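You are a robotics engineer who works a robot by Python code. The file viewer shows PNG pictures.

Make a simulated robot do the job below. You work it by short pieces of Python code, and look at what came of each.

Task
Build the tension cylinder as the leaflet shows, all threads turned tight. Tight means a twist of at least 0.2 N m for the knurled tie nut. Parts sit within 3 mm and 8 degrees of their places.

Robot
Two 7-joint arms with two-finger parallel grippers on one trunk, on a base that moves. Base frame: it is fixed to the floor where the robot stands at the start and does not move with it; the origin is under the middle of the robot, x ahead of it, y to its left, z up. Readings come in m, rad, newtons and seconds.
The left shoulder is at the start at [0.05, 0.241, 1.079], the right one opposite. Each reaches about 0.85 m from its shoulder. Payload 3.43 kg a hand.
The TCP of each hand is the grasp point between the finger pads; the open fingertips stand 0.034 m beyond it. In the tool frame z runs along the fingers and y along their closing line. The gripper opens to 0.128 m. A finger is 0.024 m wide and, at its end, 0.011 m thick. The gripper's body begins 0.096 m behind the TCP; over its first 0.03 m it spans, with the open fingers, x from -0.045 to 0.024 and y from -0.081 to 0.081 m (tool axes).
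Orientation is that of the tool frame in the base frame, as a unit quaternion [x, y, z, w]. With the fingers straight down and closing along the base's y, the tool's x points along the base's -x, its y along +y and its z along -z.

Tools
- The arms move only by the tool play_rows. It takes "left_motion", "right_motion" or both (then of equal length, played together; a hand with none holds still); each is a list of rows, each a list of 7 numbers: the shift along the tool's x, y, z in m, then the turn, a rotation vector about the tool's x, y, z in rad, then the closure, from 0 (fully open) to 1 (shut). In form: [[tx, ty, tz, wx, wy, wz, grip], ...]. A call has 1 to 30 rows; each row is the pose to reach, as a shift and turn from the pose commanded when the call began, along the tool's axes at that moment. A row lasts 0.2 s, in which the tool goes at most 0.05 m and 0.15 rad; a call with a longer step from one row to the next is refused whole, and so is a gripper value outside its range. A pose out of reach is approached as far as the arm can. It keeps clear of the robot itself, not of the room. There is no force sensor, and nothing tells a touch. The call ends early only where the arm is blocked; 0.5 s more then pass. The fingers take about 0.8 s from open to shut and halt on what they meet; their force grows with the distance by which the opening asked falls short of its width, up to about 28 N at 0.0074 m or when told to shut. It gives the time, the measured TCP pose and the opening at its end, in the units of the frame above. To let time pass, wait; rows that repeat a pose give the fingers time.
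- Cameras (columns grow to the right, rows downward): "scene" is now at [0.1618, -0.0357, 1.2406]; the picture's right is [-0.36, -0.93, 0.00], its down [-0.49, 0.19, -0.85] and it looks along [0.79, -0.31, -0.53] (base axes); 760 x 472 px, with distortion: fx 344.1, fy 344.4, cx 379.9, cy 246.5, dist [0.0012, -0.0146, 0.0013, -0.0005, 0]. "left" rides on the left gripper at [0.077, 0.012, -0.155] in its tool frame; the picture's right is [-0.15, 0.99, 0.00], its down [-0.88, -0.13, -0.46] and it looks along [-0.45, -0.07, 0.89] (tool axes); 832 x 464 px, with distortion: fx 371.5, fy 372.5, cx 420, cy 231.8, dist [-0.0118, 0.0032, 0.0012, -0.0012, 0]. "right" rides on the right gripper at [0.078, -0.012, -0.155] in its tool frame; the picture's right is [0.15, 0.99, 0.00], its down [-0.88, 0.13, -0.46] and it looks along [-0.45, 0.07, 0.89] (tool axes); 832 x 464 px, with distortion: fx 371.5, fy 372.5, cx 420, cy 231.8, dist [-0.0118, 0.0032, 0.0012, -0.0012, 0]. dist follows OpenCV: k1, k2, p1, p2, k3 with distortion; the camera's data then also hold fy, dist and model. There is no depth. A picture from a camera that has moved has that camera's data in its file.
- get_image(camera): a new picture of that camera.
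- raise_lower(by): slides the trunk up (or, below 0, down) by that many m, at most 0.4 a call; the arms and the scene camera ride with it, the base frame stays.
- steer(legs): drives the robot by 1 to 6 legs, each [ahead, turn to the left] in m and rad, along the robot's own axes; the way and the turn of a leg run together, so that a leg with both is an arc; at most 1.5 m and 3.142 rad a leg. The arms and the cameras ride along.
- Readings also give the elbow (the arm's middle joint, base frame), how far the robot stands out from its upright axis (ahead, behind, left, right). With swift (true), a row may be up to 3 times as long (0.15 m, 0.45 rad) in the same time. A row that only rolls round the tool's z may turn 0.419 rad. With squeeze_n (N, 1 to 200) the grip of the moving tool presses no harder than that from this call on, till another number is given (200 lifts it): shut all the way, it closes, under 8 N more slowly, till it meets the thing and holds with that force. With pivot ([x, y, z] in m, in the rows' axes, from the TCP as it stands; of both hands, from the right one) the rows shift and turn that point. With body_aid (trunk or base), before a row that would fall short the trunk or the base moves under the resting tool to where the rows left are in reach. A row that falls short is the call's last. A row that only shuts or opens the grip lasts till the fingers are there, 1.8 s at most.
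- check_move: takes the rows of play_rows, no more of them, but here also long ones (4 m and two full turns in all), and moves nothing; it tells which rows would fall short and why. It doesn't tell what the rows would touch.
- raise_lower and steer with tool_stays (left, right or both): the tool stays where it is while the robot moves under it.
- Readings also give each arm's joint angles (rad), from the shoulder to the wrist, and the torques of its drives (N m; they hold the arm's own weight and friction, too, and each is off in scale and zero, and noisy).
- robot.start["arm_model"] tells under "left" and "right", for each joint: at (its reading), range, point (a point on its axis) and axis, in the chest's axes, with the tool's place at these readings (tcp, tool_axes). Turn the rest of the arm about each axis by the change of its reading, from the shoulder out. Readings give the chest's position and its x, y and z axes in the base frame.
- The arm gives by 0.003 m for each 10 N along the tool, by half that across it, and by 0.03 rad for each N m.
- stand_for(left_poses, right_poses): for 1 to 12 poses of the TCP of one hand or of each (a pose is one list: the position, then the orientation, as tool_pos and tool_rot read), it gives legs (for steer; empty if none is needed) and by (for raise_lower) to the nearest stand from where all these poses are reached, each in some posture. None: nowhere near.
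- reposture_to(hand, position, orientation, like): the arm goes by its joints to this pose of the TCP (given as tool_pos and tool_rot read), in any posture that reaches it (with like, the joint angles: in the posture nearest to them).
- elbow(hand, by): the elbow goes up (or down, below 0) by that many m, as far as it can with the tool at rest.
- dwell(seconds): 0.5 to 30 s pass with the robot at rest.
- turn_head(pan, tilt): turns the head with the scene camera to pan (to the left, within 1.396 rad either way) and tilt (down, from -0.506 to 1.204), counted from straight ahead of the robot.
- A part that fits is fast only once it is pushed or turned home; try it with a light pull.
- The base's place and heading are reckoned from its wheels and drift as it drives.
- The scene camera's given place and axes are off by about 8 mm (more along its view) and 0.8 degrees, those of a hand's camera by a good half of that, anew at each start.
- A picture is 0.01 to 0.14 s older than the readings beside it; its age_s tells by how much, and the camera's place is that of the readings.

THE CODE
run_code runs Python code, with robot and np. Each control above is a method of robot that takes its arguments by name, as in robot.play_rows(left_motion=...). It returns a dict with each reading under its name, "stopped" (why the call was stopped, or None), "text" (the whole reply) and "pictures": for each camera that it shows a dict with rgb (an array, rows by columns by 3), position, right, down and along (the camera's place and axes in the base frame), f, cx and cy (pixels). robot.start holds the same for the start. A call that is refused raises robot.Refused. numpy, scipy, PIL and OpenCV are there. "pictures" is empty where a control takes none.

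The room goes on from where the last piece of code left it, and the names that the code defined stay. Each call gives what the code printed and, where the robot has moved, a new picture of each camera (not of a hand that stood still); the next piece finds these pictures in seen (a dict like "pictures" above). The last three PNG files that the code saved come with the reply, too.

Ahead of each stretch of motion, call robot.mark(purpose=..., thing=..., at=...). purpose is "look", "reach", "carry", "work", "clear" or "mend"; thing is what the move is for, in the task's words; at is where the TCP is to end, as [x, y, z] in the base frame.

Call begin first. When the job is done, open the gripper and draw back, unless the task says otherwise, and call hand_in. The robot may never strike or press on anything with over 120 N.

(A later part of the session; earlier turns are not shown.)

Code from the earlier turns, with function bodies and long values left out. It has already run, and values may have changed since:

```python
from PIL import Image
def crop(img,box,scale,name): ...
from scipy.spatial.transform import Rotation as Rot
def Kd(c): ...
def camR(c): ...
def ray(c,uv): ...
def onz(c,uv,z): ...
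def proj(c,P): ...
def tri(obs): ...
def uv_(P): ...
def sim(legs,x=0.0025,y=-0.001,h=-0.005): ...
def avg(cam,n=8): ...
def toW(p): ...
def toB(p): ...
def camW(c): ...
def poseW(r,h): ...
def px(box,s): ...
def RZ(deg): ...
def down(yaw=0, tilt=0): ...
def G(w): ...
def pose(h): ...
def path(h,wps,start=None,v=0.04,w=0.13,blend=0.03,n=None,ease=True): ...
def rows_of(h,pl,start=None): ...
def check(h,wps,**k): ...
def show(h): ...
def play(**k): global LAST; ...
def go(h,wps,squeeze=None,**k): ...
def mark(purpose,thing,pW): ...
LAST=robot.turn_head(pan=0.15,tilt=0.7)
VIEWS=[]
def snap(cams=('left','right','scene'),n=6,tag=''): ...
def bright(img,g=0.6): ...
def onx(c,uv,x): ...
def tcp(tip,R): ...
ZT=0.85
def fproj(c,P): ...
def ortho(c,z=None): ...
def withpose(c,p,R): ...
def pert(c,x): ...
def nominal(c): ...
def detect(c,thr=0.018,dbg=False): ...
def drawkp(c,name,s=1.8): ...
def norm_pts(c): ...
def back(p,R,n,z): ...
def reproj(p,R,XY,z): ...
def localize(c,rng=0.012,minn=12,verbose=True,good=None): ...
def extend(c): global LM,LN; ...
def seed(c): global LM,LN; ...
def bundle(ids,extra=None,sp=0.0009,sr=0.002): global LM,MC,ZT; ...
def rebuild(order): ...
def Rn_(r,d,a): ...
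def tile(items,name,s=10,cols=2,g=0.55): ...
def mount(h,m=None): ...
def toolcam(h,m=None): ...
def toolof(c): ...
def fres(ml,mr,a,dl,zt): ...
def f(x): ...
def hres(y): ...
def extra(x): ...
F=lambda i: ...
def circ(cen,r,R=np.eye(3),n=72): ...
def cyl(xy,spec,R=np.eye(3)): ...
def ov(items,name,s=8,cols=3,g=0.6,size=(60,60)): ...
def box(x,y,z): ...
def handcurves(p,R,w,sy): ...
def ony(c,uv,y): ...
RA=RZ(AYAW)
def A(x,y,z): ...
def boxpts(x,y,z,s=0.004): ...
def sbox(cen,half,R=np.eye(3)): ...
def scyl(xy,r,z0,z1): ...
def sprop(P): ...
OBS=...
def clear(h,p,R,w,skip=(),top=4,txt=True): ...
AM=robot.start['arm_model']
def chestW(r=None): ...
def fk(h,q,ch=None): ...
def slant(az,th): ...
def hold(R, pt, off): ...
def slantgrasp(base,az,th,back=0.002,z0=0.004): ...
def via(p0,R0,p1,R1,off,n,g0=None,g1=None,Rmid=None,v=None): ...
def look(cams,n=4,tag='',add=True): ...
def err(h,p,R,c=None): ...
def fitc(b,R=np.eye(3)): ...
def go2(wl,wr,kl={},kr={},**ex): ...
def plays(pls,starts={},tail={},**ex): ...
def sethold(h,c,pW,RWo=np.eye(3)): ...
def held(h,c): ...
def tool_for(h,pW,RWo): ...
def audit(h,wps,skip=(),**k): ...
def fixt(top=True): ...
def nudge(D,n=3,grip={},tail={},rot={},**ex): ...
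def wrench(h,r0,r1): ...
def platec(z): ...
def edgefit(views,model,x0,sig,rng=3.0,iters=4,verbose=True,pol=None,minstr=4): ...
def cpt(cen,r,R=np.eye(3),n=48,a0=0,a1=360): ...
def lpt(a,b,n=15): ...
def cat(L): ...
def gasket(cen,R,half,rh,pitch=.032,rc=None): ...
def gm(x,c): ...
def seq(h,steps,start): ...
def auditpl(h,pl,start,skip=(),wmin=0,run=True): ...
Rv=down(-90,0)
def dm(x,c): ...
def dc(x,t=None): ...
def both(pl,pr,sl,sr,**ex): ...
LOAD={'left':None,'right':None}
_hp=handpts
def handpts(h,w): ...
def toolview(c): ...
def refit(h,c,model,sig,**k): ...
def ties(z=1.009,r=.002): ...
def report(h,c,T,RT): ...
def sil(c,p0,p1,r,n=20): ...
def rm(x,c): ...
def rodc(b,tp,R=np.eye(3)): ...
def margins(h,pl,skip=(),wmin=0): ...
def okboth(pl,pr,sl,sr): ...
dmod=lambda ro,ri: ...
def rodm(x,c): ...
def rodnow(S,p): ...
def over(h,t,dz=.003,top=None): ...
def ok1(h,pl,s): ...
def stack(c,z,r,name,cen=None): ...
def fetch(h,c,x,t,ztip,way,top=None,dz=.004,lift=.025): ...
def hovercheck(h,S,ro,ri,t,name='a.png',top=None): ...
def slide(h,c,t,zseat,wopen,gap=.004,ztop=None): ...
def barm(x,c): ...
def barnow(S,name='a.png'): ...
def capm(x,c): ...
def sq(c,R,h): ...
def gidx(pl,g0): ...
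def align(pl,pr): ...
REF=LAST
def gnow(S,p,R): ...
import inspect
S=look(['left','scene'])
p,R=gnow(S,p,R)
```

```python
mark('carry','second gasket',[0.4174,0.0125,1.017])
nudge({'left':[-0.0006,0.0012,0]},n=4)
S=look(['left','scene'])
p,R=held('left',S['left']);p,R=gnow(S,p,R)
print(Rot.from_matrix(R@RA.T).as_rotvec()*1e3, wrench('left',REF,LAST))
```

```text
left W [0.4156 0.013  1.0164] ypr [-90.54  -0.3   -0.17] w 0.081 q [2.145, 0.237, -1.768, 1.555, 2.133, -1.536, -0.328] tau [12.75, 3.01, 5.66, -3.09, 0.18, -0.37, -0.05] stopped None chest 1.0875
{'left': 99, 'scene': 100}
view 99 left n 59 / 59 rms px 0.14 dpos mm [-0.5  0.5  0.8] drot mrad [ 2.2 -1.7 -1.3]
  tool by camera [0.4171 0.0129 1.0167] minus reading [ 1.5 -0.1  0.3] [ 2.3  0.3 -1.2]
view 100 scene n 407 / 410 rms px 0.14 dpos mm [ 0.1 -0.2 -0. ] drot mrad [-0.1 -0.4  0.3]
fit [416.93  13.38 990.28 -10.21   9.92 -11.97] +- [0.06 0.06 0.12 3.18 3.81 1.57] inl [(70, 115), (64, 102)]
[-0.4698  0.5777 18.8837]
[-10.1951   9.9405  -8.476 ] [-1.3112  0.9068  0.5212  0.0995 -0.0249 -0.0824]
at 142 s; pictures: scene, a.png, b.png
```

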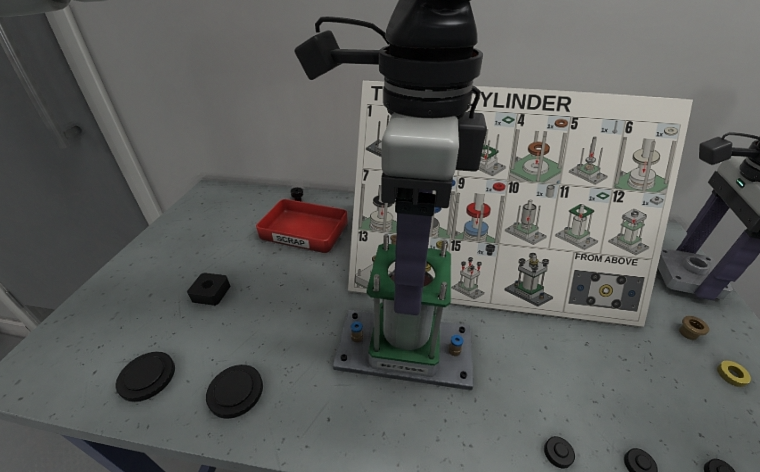

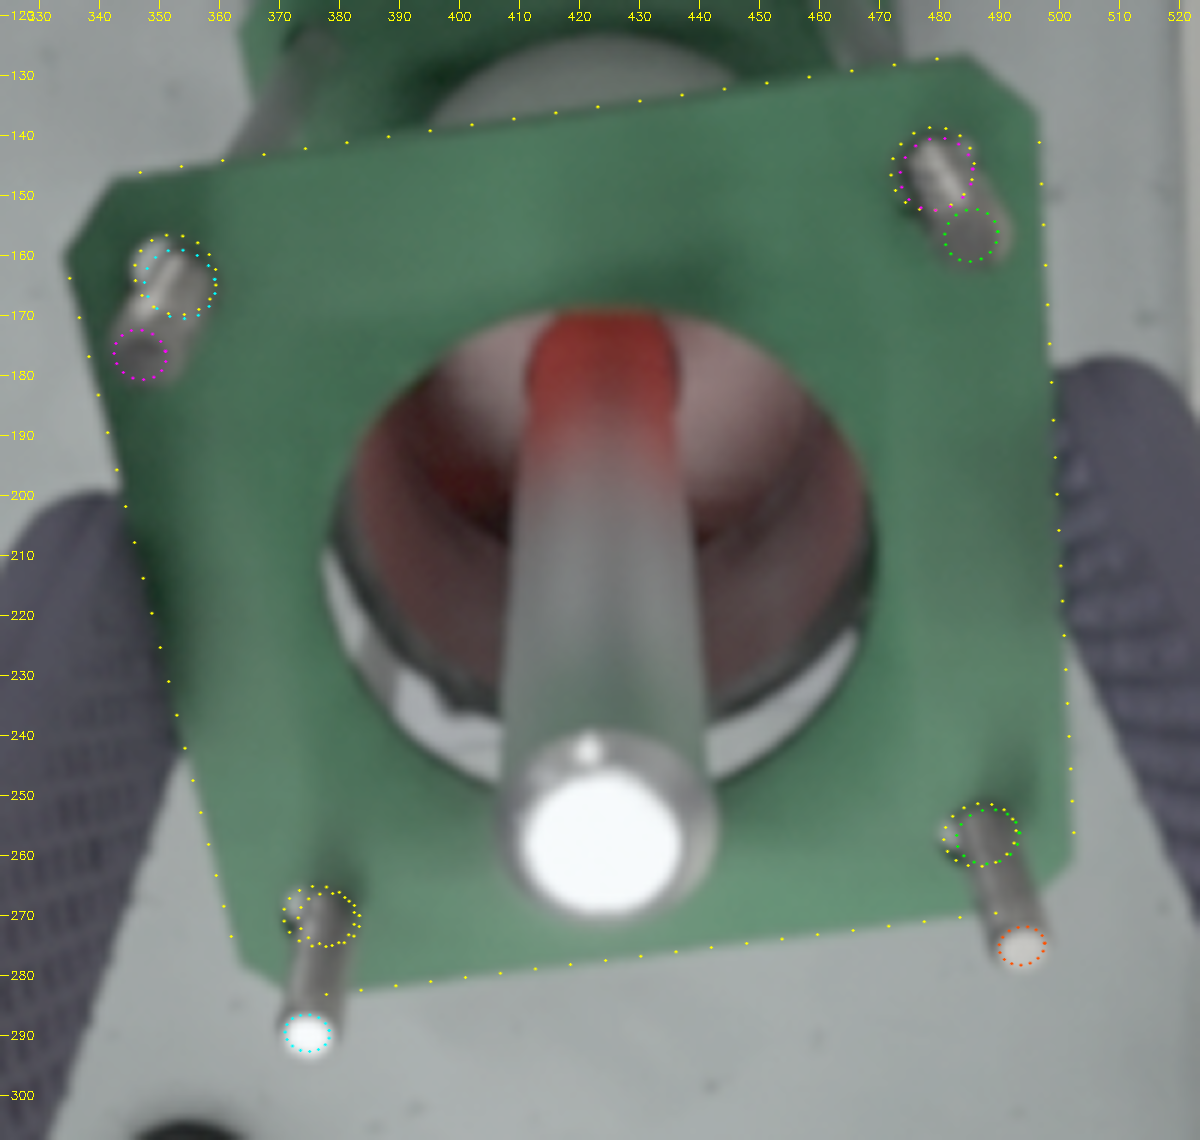

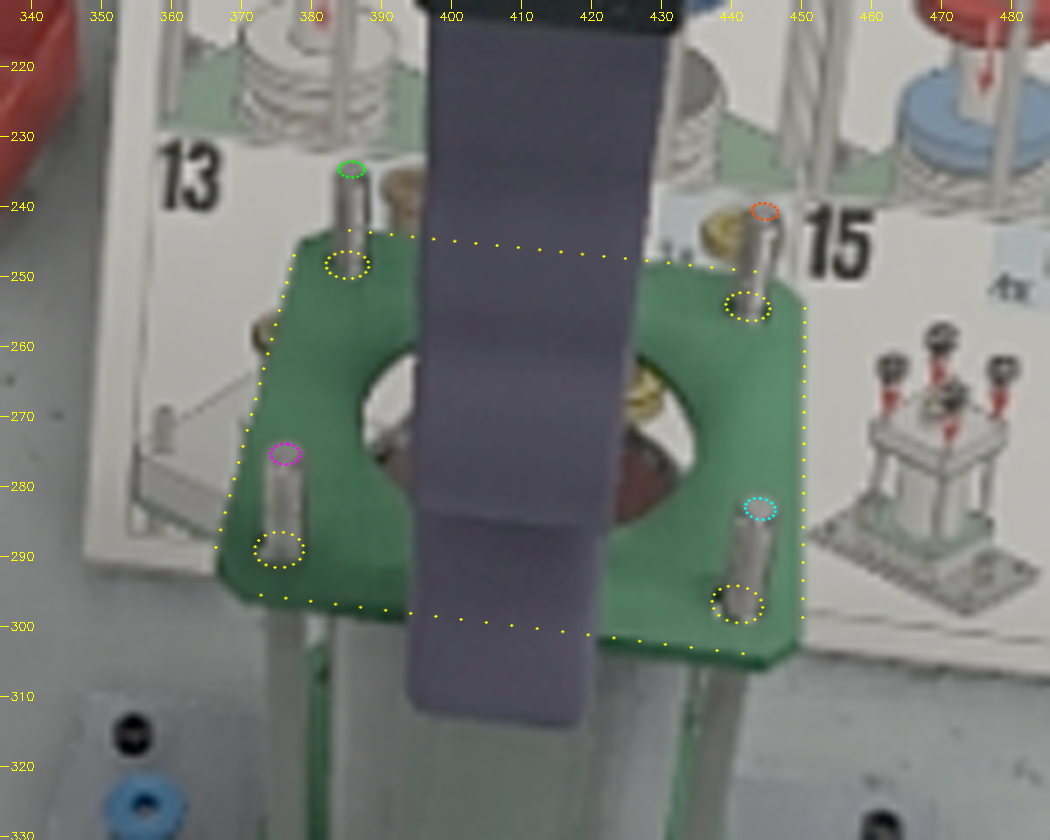

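```python
SR=look(['right'])
OBS.pop('cap',None)
sq=np.array([[a,b,z] for z in(0,-.0185) for a in np.linspace(-.041,.041,7) for b in np.linspace(-.041,.041,7) if max(abs(a),abs(b))>.04])
LOAD['right']=np.vstack([sq,circ((0,0,-.027),.024,n=24)])
sr=toolof(SR['right']);sl=toolof(S['left'])
pl=path('left',[(sl[0]+[.0004,-.0005,-.0197],Rot.from_rotvec([0,0,.006]).as_matrix()@sl[1],None,.003)],start=sl)
pr=path('right',[(sr[0]+[-.003,-.003,.02],None,None,.008),(sr[0]+[-.06,-.004,.06],None,None,.025),(np.array([.47,-.40,1.0]),Rv,None,.035)],start=sr)
margins('right',pr,skip=('table',));print(len(pl),len(pr))
okboth(pl,pr,sl,sr)
c=SR['right'];p,R=held('right',c)
ov([(c,p+[0,0,.01],[circ(p+[0,0,.0116],.0116),circ(p+[0,0,-.005],.0116),circ(p+[0,0,-.027],.0116)])],'a.png',s=10,size=(90,90),g=.5)
```

```text
{'right': 101}
view 101 right n 121 / 137 rms px 0.32 dpos mm [-0.2 -0.6  0.3] drot mrad [-3.  -0.7  1.1]
  tool by camera [ 0.6136 -0.4284  0.8964] minus reading [0.2 1.5 1.5] [-1.4 -1.7 -0.3]
right 10 rows: cam/card 14@0 load/nutB 22@0 load/bush 42@4 load/card 55@8 finger/nutB 60@0 tip/nutB 62@0
9 10
every row is in reach
at 142 s; pictures: scene, a.png
```

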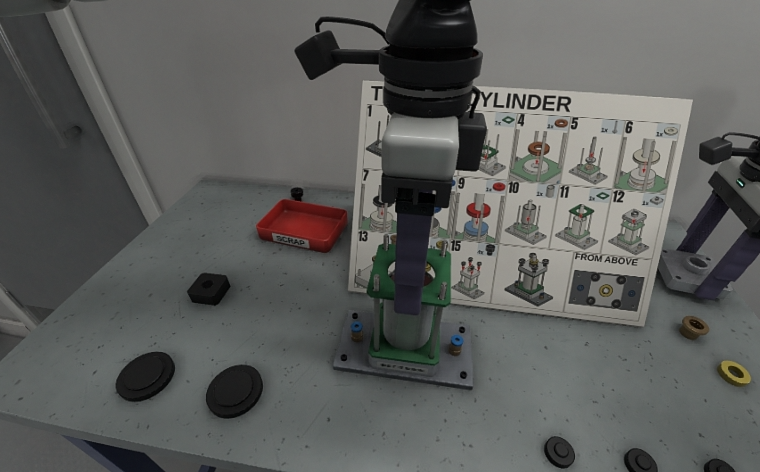

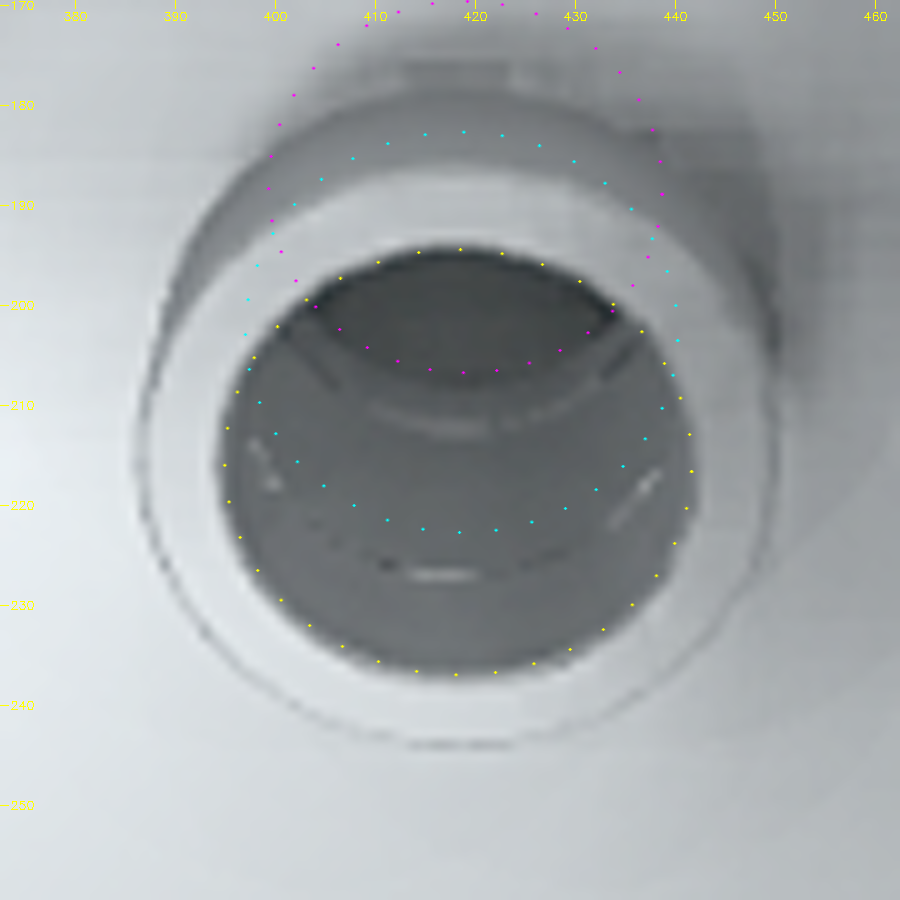

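```python
mark('carry','second gasket',pl[-1][0])
both(pl,pr,sl,sr)
S=look(['left','right','scene'])
p,R=held('left',S['left']);p,R=gnow(S,p,R)
print(Rot.from_matrix(R@RA.T).as_rotvec()*1e3, wrench('left',REF,LAST))
```

```text
left W [0.4172 0.0135 0.998 ] ypr [-90.13  -0.21   0.14] w 0.081 q [2.122, 0.241, -1.78, 1.583, 2.103, -1.504, -0.307] tau [10.79, 2.63, 4.76, -2.94, -0.09, 0.01, -0.01] stopped None chest 1.0848
right W [ 0.4682 -0.3988  0.9985] ypr [-89.87   0.06  -0.1 ] w 0.0815 q [2.131, 1.059, -1.881, 1.503, -1.314, 1.772, -1.148] tau [11.79, -4.34, 8.4, -0.6, -0.13, 0.12, 0.01] stopped None chest 1.0848
{'left': 102, 'right': 103, 'scene': 104}
view 102 left n 62 / 63 rms px 0.17 dpos mm [0.8 1.1 0.1] drot mrad [ 1.5 -0.5  0.6]
  tool by camera [0.4181 0.0127 0.999 ] minus reading [ 0.8 -0.8  1. ] [ 0.7  0.1 -1.4]
view 103 right n 141 / 187 rms px 0.22 dpos mm [ 0.5 -0.6 -0.6] drot mrad [-2.2 -0.6 -2.1]
  tool by camera [ 0.4689 -0.3988  0.9989] minus reading [0.7 0.  0.4] [-1.2 -0.6  1.7]
view 104 scene n 413 / 422 rms px 0.15 dpos mm [ 0.1 -0.1 -0. ] drot mrad [-0.1 -0.4  0.3]
fit [418.08  12.94 972.65  -4.77   8.07  -2.31] +- [0.06 0.06 0.13 3.3  3.35 1.48] inl [(75, 118), (78, 104)]
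[0.6759 0.1439 1.2468]
[-4.7522  8.0804  1.1801] [ 0.1615 -0.2033 -4.0154  0.0863 -0.0056 -0.0434]
at 145 s; pictures: scene, right, left, a.png, b.png
```

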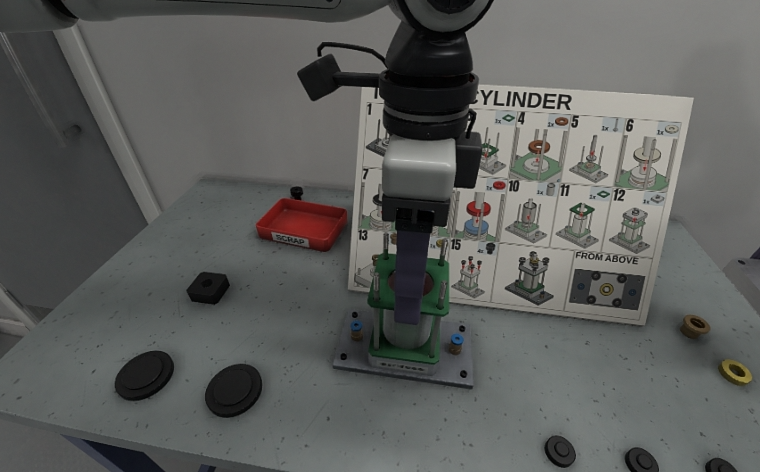

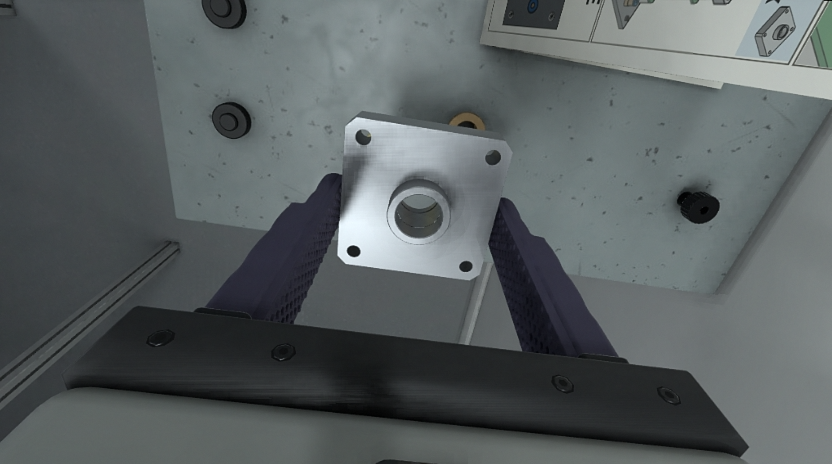

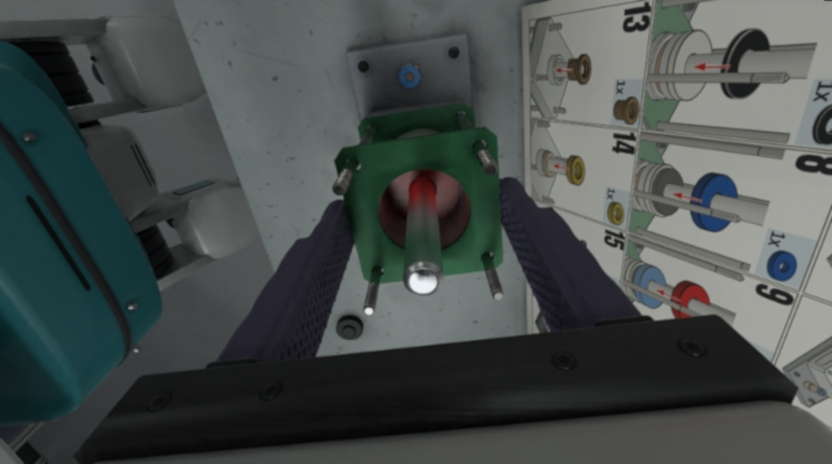

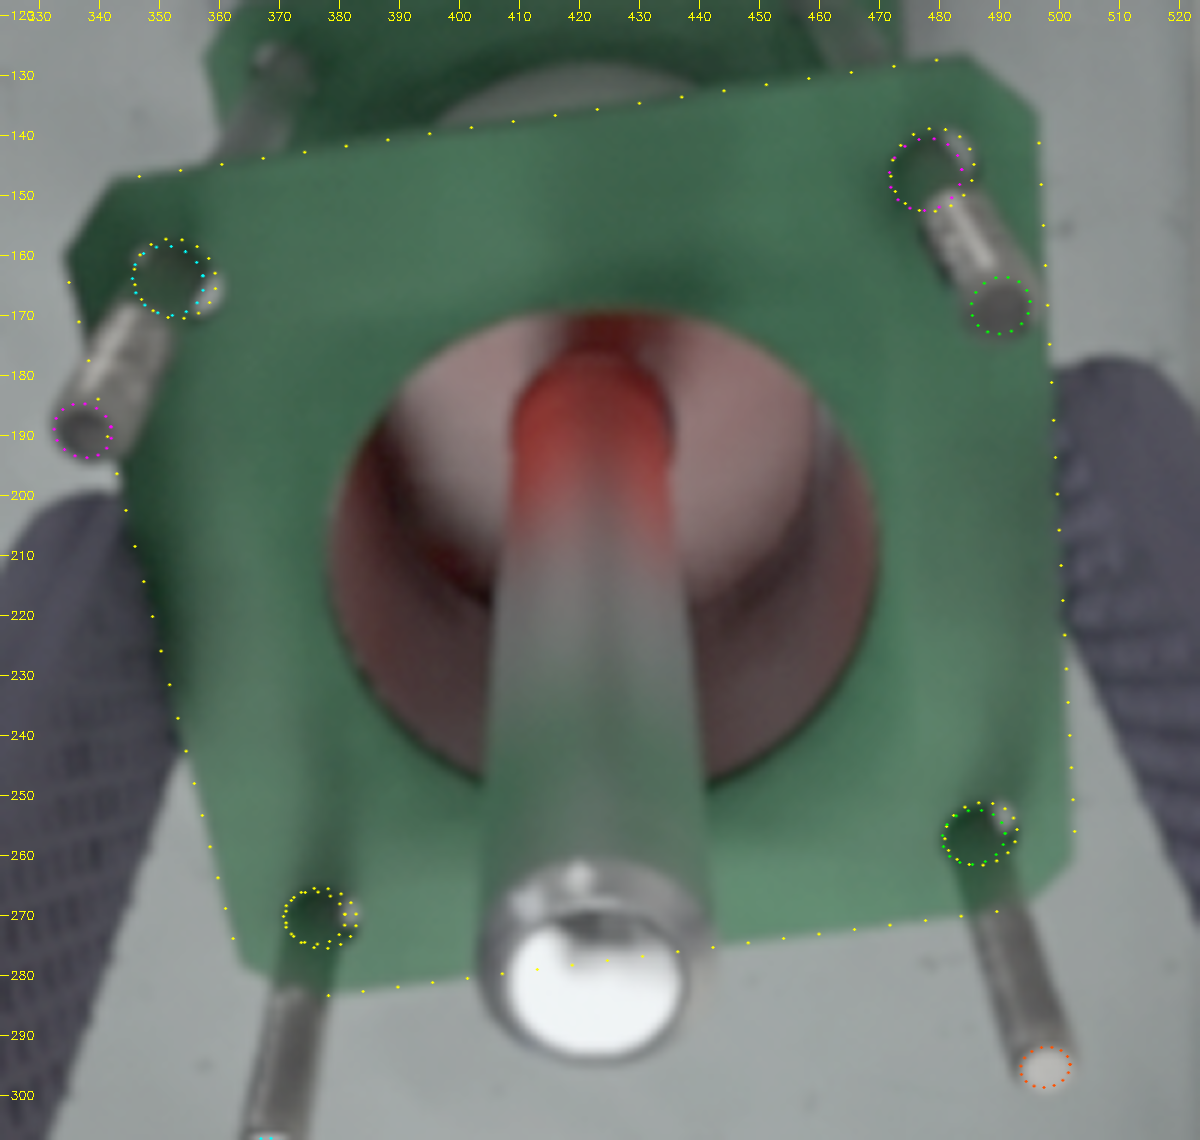

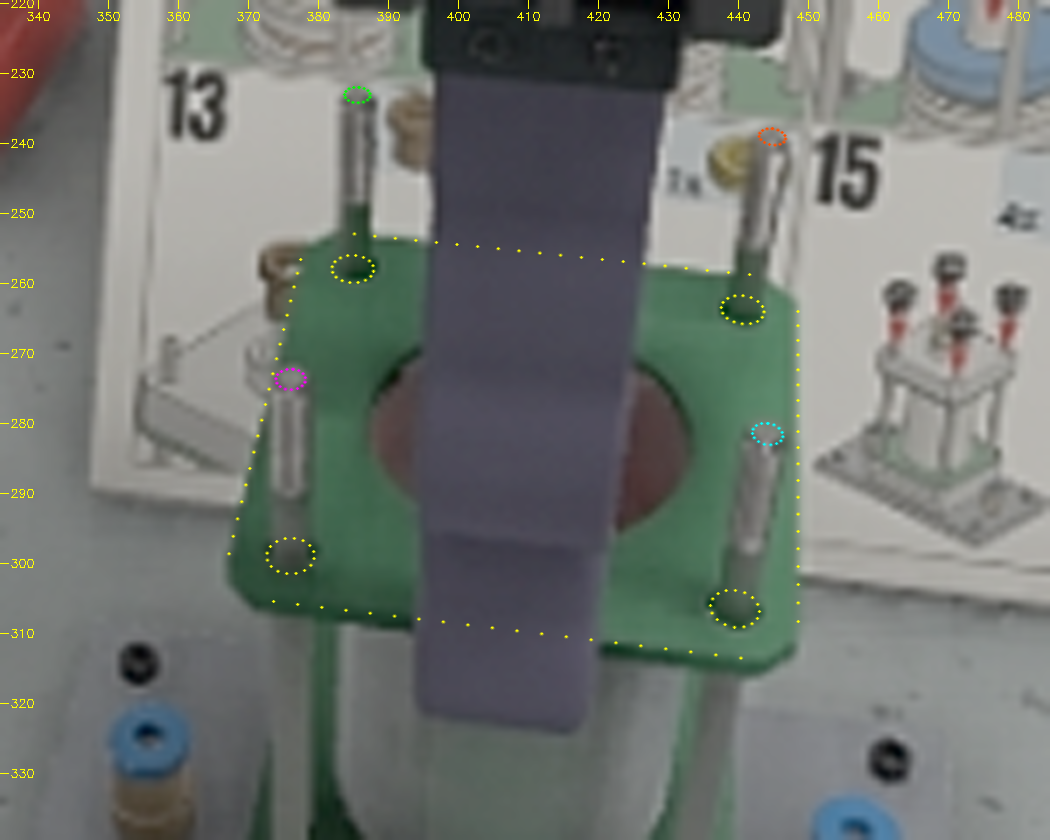

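```python
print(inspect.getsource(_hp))
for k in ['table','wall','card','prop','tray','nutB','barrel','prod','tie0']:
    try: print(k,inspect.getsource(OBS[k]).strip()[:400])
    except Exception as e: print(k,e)
for i,c in enumerate(VIEWS):
    cf=c.get('fit') or nominal(c)
    print(i,c['cam'][0],'F' if 'fit' in c else '-',np.round(cf['position'],3),np.round(cf['along'],2),end=' | ' if i%2==0 else '\n')
print(robot.start['stands out'])
for h in('left','right'): print(h,AM[h]['range'])
```

```text
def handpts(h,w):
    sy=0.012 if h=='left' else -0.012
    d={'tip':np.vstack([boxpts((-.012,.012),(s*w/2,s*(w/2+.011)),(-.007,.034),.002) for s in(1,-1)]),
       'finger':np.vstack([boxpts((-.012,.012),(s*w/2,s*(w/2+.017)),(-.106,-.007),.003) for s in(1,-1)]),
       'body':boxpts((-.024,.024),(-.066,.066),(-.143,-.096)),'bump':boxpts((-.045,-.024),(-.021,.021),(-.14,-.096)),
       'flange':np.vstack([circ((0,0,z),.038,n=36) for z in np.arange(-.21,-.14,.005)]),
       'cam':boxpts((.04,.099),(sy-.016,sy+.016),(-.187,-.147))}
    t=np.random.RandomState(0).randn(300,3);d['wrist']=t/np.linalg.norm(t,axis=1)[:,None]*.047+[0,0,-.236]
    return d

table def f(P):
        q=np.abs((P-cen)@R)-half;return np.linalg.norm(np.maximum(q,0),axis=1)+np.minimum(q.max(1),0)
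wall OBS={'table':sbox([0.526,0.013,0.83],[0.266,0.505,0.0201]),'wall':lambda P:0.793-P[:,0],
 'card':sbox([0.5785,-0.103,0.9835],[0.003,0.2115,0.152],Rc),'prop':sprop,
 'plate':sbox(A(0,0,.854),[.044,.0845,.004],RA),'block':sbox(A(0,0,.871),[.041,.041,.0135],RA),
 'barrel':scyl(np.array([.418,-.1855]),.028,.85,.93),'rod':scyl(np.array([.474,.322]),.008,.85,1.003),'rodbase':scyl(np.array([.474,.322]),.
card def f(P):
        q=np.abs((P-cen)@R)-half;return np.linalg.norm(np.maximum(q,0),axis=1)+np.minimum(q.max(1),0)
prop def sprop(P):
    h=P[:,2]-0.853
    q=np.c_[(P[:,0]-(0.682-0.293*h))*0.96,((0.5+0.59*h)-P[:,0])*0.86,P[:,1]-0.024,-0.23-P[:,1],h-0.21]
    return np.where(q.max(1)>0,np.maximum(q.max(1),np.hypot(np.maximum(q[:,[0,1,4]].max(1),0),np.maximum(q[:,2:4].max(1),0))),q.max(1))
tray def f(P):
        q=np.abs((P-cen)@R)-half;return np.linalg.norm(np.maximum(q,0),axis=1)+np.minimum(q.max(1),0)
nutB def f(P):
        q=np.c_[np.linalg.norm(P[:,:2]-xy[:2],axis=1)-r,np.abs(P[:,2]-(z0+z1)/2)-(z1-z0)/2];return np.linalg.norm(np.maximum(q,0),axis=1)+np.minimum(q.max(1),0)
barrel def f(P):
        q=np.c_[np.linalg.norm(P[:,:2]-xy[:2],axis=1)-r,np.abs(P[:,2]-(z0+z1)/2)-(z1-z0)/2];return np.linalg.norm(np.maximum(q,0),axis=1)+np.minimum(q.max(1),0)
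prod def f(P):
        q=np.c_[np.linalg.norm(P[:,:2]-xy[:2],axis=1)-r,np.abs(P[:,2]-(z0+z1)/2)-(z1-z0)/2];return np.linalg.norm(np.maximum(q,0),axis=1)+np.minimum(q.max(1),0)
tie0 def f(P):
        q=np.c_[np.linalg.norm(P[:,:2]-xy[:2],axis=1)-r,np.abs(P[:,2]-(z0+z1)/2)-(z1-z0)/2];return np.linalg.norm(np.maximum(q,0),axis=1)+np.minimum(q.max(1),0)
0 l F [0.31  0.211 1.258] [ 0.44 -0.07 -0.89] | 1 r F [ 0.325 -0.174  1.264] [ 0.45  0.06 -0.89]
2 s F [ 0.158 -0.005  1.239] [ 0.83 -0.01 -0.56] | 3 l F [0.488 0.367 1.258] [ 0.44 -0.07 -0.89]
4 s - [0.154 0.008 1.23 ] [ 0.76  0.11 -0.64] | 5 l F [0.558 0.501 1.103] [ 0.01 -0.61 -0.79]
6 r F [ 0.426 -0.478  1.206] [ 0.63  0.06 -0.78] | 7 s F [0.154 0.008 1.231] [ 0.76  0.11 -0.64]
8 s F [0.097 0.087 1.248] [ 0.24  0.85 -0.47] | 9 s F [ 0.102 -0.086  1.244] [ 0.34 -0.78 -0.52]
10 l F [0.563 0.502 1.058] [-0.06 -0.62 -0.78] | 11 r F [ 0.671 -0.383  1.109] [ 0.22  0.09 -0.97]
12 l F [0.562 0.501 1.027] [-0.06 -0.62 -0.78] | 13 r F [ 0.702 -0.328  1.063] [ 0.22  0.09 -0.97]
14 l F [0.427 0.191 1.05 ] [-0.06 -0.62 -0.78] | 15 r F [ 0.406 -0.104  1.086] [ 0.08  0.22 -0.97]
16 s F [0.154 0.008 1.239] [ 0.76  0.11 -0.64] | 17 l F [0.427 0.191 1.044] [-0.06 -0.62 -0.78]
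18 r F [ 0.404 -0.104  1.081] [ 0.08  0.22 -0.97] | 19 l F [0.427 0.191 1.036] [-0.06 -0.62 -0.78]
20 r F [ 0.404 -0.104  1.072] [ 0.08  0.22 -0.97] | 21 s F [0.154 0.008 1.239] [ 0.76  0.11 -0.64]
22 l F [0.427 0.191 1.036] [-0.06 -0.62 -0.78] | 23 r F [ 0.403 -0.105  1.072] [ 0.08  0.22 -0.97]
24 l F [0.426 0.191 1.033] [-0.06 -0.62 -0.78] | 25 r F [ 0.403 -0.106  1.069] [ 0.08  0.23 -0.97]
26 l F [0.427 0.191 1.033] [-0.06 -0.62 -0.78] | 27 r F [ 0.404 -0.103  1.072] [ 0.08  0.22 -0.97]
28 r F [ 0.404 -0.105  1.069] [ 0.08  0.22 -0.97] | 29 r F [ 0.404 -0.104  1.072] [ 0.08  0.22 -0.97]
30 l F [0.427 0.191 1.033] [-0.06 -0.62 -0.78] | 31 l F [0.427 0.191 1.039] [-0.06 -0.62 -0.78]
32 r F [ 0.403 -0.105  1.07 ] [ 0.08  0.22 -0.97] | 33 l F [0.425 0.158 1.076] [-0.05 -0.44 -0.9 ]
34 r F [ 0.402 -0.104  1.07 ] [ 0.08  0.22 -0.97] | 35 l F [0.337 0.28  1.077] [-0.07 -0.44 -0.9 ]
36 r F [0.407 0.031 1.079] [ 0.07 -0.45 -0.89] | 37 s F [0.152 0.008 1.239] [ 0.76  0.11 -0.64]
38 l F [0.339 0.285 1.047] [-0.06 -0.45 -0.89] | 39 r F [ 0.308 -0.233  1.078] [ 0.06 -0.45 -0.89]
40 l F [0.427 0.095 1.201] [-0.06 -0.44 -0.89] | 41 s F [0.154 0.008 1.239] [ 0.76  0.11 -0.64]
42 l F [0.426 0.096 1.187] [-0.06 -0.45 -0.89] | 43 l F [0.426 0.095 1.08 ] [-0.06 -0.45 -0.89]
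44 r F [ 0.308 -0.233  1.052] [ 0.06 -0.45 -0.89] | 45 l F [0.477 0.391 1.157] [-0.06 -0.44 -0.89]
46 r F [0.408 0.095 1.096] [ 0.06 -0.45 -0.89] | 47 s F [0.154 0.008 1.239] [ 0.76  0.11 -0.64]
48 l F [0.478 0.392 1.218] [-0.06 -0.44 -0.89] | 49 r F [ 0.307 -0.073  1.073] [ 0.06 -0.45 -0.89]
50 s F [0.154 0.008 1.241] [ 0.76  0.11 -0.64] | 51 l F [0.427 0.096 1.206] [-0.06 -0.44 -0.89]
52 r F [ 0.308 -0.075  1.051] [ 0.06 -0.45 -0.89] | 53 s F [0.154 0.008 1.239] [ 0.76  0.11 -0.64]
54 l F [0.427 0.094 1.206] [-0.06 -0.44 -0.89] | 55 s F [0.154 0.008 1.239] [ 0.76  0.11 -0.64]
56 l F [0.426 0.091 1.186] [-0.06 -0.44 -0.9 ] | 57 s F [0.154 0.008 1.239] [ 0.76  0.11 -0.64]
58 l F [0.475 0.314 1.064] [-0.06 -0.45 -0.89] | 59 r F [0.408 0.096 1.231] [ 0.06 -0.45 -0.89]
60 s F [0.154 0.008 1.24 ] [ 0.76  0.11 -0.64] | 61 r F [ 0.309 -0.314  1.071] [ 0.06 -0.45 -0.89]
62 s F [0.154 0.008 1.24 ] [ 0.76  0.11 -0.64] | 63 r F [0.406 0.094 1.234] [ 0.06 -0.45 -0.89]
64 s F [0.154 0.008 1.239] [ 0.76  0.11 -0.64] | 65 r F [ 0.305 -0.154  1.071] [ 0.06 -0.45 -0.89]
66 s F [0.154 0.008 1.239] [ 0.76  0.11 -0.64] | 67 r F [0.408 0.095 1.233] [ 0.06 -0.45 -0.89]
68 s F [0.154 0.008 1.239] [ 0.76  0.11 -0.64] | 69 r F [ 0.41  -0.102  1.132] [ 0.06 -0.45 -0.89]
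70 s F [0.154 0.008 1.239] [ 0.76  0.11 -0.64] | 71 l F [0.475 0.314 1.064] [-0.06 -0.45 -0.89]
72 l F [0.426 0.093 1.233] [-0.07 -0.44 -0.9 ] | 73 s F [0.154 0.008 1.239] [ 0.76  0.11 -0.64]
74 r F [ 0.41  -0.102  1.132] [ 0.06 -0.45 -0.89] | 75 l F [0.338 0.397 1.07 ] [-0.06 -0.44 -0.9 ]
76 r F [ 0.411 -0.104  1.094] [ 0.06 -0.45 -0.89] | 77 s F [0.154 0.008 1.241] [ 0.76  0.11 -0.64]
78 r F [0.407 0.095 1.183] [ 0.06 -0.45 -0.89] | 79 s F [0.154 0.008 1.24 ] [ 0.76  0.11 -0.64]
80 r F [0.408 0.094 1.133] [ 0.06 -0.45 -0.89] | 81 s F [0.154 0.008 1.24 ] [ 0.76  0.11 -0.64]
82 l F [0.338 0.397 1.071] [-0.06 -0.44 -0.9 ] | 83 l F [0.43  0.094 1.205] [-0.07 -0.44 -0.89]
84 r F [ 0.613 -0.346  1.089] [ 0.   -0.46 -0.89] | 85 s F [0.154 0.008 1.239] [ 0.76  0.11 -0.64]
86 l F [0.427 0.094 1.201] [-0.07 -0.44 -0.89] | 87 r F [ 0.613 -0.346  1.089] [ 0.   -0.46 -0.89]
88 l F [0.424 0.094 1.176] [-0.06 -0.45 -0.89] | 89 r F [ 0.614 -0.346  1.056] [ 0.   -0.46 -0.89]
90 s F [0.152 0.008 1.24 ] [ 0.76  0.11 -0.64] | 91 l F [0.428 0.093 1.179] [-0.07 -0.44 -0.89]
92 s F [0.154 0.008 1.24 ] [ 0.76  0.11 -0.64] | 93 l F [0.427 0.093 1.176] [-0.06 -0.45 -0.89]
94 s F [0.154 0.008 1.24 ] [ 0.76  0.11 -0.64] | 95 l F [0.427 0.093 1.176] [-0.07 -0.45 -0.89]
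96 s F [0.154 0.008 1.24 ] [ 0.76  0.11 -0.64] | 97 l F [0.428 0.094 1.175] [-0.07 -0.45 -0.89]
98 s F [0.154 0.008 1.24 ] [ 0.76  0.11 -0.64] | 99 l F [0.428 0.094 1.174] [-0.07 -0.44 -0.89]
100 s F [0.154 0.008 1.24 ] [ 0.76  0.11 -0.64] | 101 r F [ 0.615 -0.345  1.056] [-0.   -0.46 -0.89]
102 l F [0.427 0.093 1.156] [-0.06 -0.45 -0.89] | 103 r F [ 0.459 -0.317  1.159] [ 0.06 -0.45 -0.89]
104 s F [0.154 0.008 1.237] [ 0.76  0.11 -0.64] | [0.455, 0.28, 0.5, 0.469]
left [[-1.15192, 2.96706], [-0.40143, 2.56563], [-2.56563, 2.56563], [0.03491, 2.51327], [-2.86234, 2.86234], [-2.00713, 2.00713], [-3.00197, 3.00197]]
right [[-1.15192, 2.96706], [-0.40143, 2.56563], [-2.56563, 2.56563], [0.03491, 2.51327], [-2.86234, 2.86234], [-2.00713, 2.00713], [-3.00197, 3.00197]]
at 145 s; pictures: none, as the robot has not moved
```

```python
nB=np.array([.71,-.39,.865]);nA=np.array([.745,.28,.865])
def vis(P,m=15):
    o=[]
    for i,c in enumerate(VIEWS):
        cf=c.get('fit') or nominal(c);u=proj(cf,P);d=(P-cf['position'])@cf['along']
        if d>0.05 and m<u[0]<c['rgb'].shape[1]-m and m<u[1]<c['rgb'].shape[0]-m and c['cam']!='scene': o.append((i,round(float(np.linalg.norm(P-cf['position'])),2)))
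    return o
print(vis(nB));print(vis(nA));print(vis(np.array([.755,.03,.865])));print(vis(np.array([.738,-.093,.865])))
ov([(VIEWS[i],nB,[]) for i in(103,84,89,101,11,13)],'a.png',s=6,size=(76,76),g=.35)
ov([(VIEWS[i],nA,[]) for i in(3,5,10,12,45,48)],'b.png',s=6,size=(76,76),g=.35)
Image.fromarray(bright(VIEWS[3]['rgb'],.6)).resize((1664,928),Image.LANCZOS).save('c.png')
```

```text
[(0, 0.82), (1, 0.59), (6, 0.45), (11, 0.25), (13, 0.21), (40, 0.65), (42, 0.65), (51, 0.66), (54, 0.66), (56, 0.64), (59, 0.68), (63, 0.68), (67, 0.68), (69, 0.49), (72, 0.67), (74, 0.49), (76, 0.47), (83, 0.65), (84, 0.25), (86, 0.65), (87, 0.25), (88, 0.64), (89, 0.22), (91, 0.64), (93, 0.64), (95, 0.64), (97, 0.64), (99, 0.64), (101, 0.22), (102, 0.63), (103, 0.39)]
[(0, 0.59), (1, 0.74), (3, 0.48), (5, 0.37), (10, 0.35), (12, 0.33), (45, 0.41), (48, 0.46)]
[(0, 0.62), (1, 0.62), (3, 0.58), (5, 0.56), (6, 0.7), (10, 0.54), (40, 0.47), (45, 0.54), (48, 0.58), (51, 0.48), (54, 0.48), (59, 0.51), (63, 0.51), (67, 0.51), (72, 0.5), (78, 0.48), (83, 0.47)]
[(0, 0.66), (1, 0.58), (3, 0.65), (6, 0.6), (40, 0.49), (42, 0.49), (45, 0.62), (46, 0.44), (48, 0.65), (51, 0.5), (54, 0.5), (56, 0.48), (59, 0.53), (63, 0.53), (67, 0.53), (72, 0.52), (78, 0.5), (80, 0.46), (83, 0.5), (86, 0.49), (88, 0.48), (91, 0.48), (93, 0.48), (95, 0.48), (97, 0.48), (99, 0.48), (102, 0.46)]
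at 145 s; pictures: a.png, b.png, c.png
```

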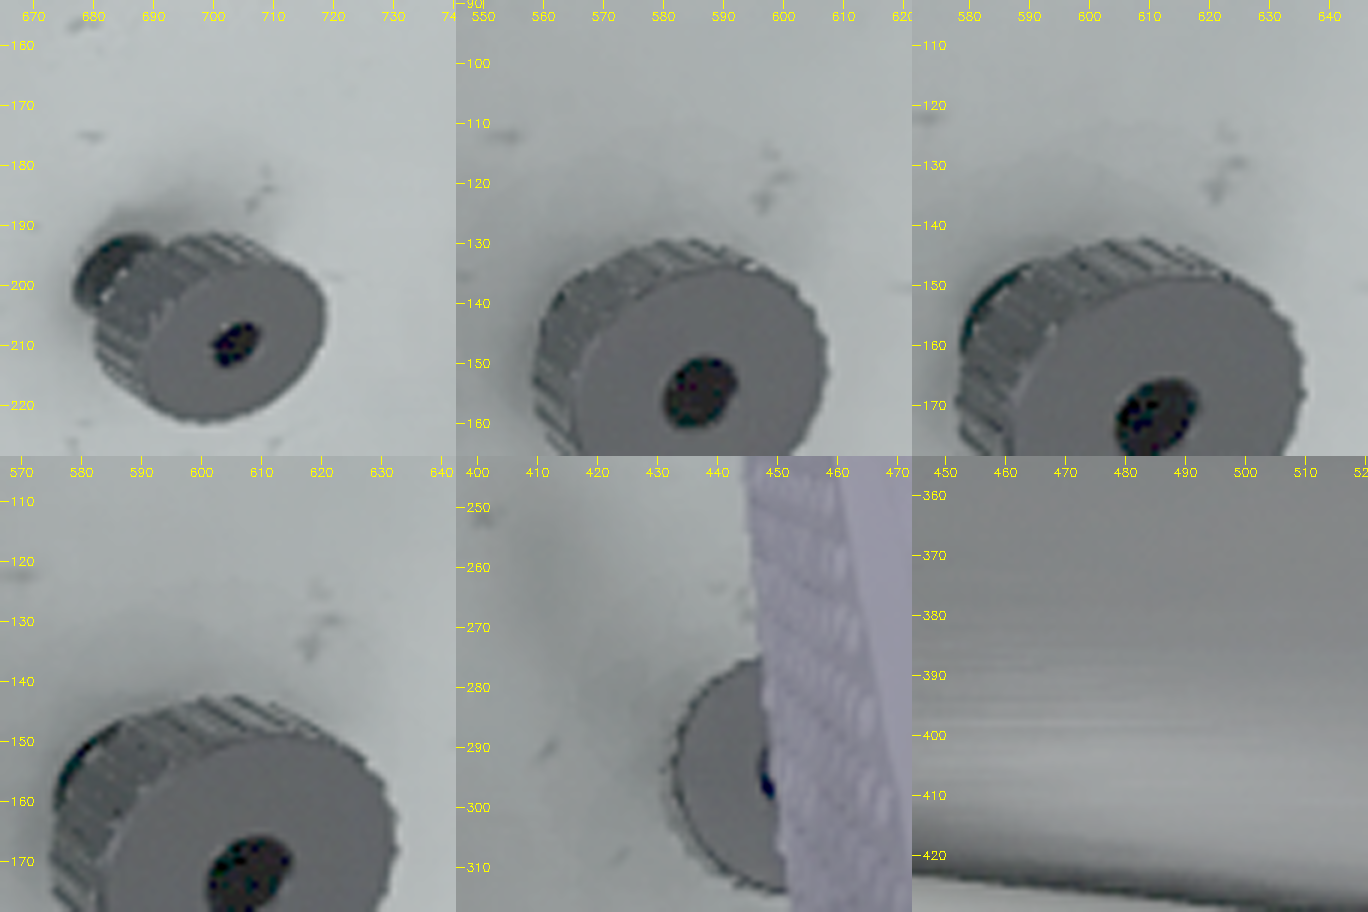

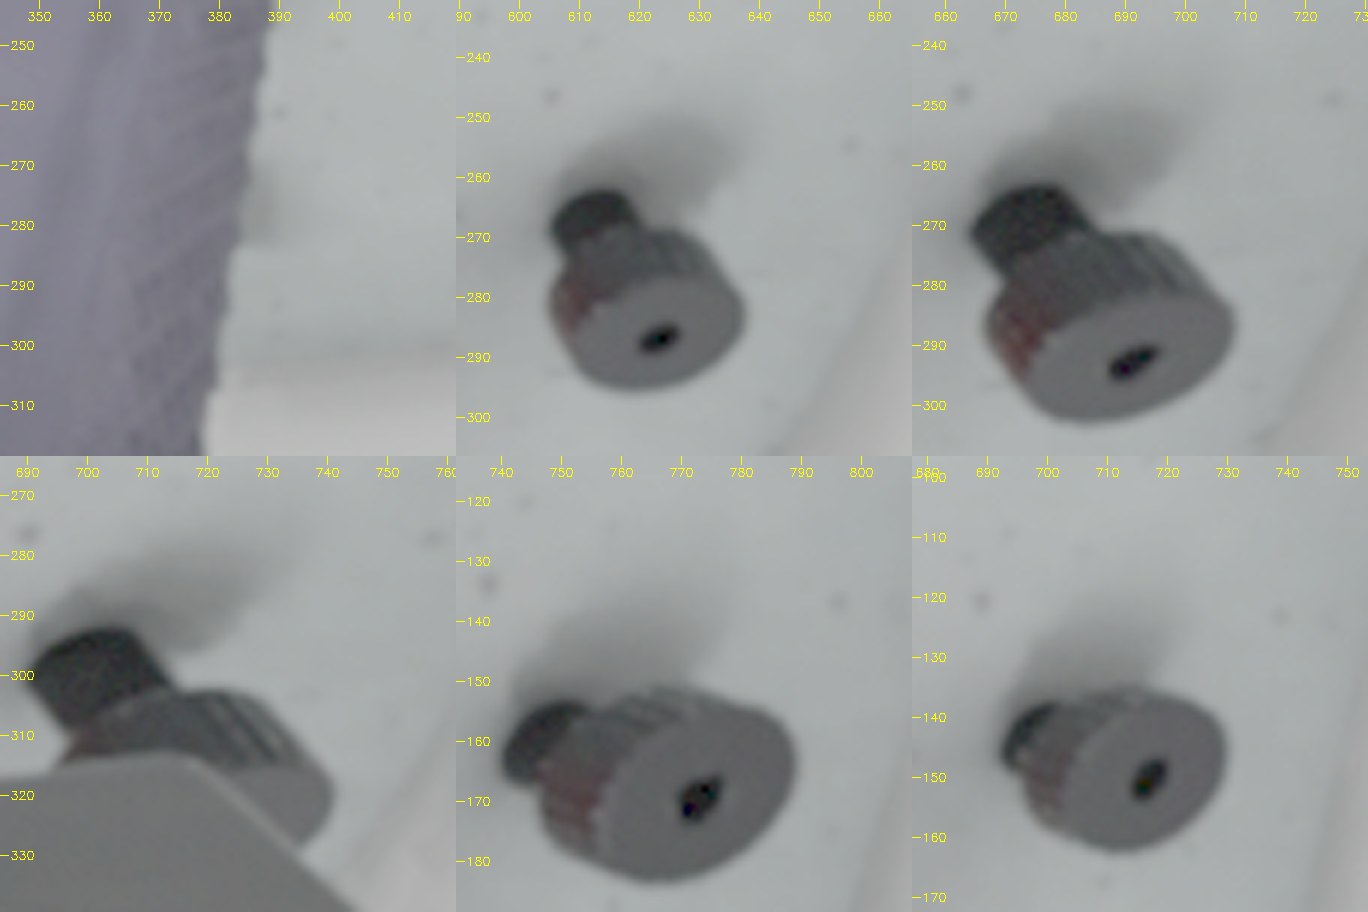

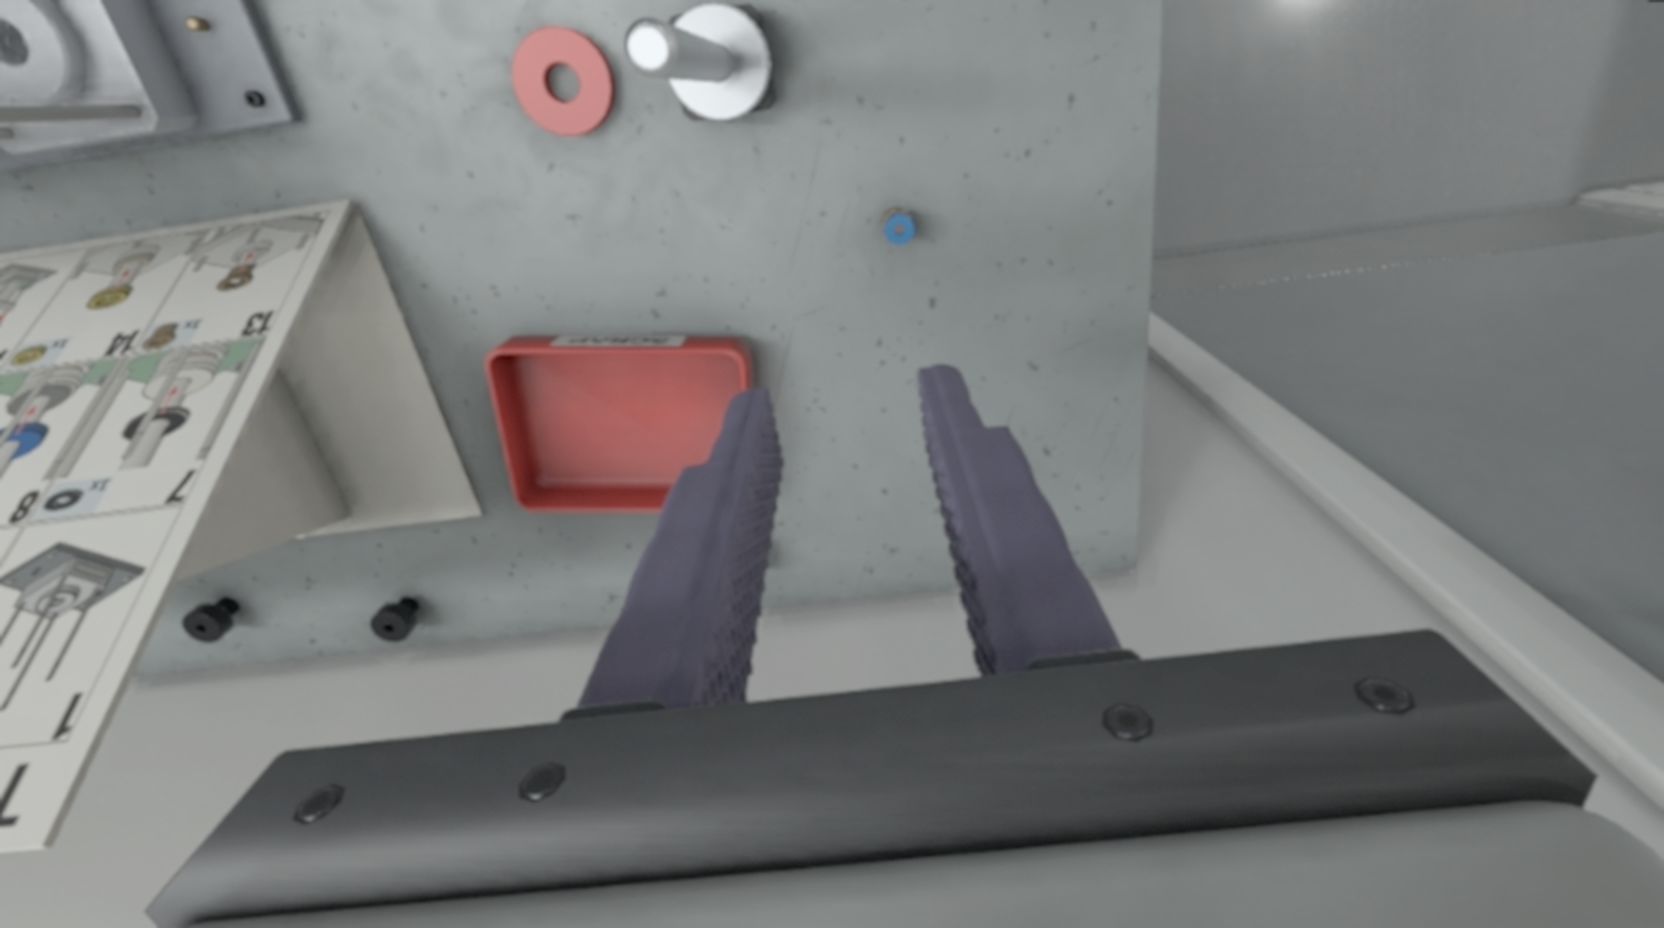

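```python
XB,e=tri([(F(103),(704,210)),(F(84),(586.2,155)),(F(89),(611.3,171.7)),(F(101),(608,172.3))]);print('B',XB,e)
XA,e=tri([(F(5),(623.3,286.8)),(F(10),(691.6,292.5)),(F(45),(773,169.5)),(F(48),(717,150.3))]);print('A',XA,e)
def az(c,x): 
    d=(c.get('fit') or nominal(c))['position']-x[:3];return np.degrees(np.arctan2(d[1],d[0]))
def nutm(x,c):
    a=az(c,x)
    return cat([cpt(x[:3],x[3]),cpt(x[:3],x[4],n=16),cpt(x[:3]-[0,0,x[5]],x[3],n=20,a0=a-70,a1=a+70),cpt(np.r_[x[:2],ZT],x[6],n=12,a0=a-60,a1=a+60)])
NB=edgefit([VIEWS[i] for i in(103,84,89,101)],nutm,np.r_[XB,.012,.003,.013,.007],[.002,.002,.003,.002,.001,.004,.002],rng=3)
NA=edgefit([VIEWS[i] for i in(5,10,45,48)],nutm,np.r_[XA,NB[3:]],[.002,.002,.003,.002,.001,.004,.002],rng=3)
def nutc(x): return [circ(x[:3],x[3]),circ(x[:3],x[4],n=24),circ(x[:3]-[0,0,x[5]],x[3]),circ(np.r_[x[:2],ZT],x[6],n=40)]
ov([(VIEWS[i],NB[:3]-[0,0,.008],nutc(NB)) for i in(103,84,89)]+[(VIEWS[i],NA[:3]-[0,0,.008],nutc(NA)) for i in(5,10,45)],'a.png',s=6,size=(76,76),g=.35)
ov([(VIEWS[3],(197,309),[]),(VIEWS[3],(105,309),[])],'b.png',s=12,size=(50,50),g=.35)
Image.fromarray(np.vstack([bright(VIEWS[i]['rgb'],.6)[:232] for i in(11,13,5)])).resize((1664,1392),Image.LANCZOS).save('c.png')
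```

```text
B [ 0.7097 -0.4032  0.8759] [array([-0., -0.]), array([ 0. , -0.2]), array([-0. ,  0.3]), array([ 0., -0.])]
A [0.7409 0.2685 0.8755] [array([ 0.3, -0.1]), array([-0.4,  0.1]), array([ 0.1, -0. ]), array([-0.1,  0. ])]
fit [ 709.9  -403.55  874.93   12.45    3.43   10.81    7.06] +- [0.13 0.08 0.24 0.04 0.05 0.17 0.14] inl [(70, 88), (70, 89), (62, 88), (67, 89)]
fit [740.61 268.66 875.45  12.16   2.66  10.09   5.77] +- [0.12 0.11 0.14 0.05 0.09 0.16 0.15] inl [(73, 88), (66, 87), (66, 84), (68, 88)]
at 145 s; pictures: a.png, b.png, c.png
```

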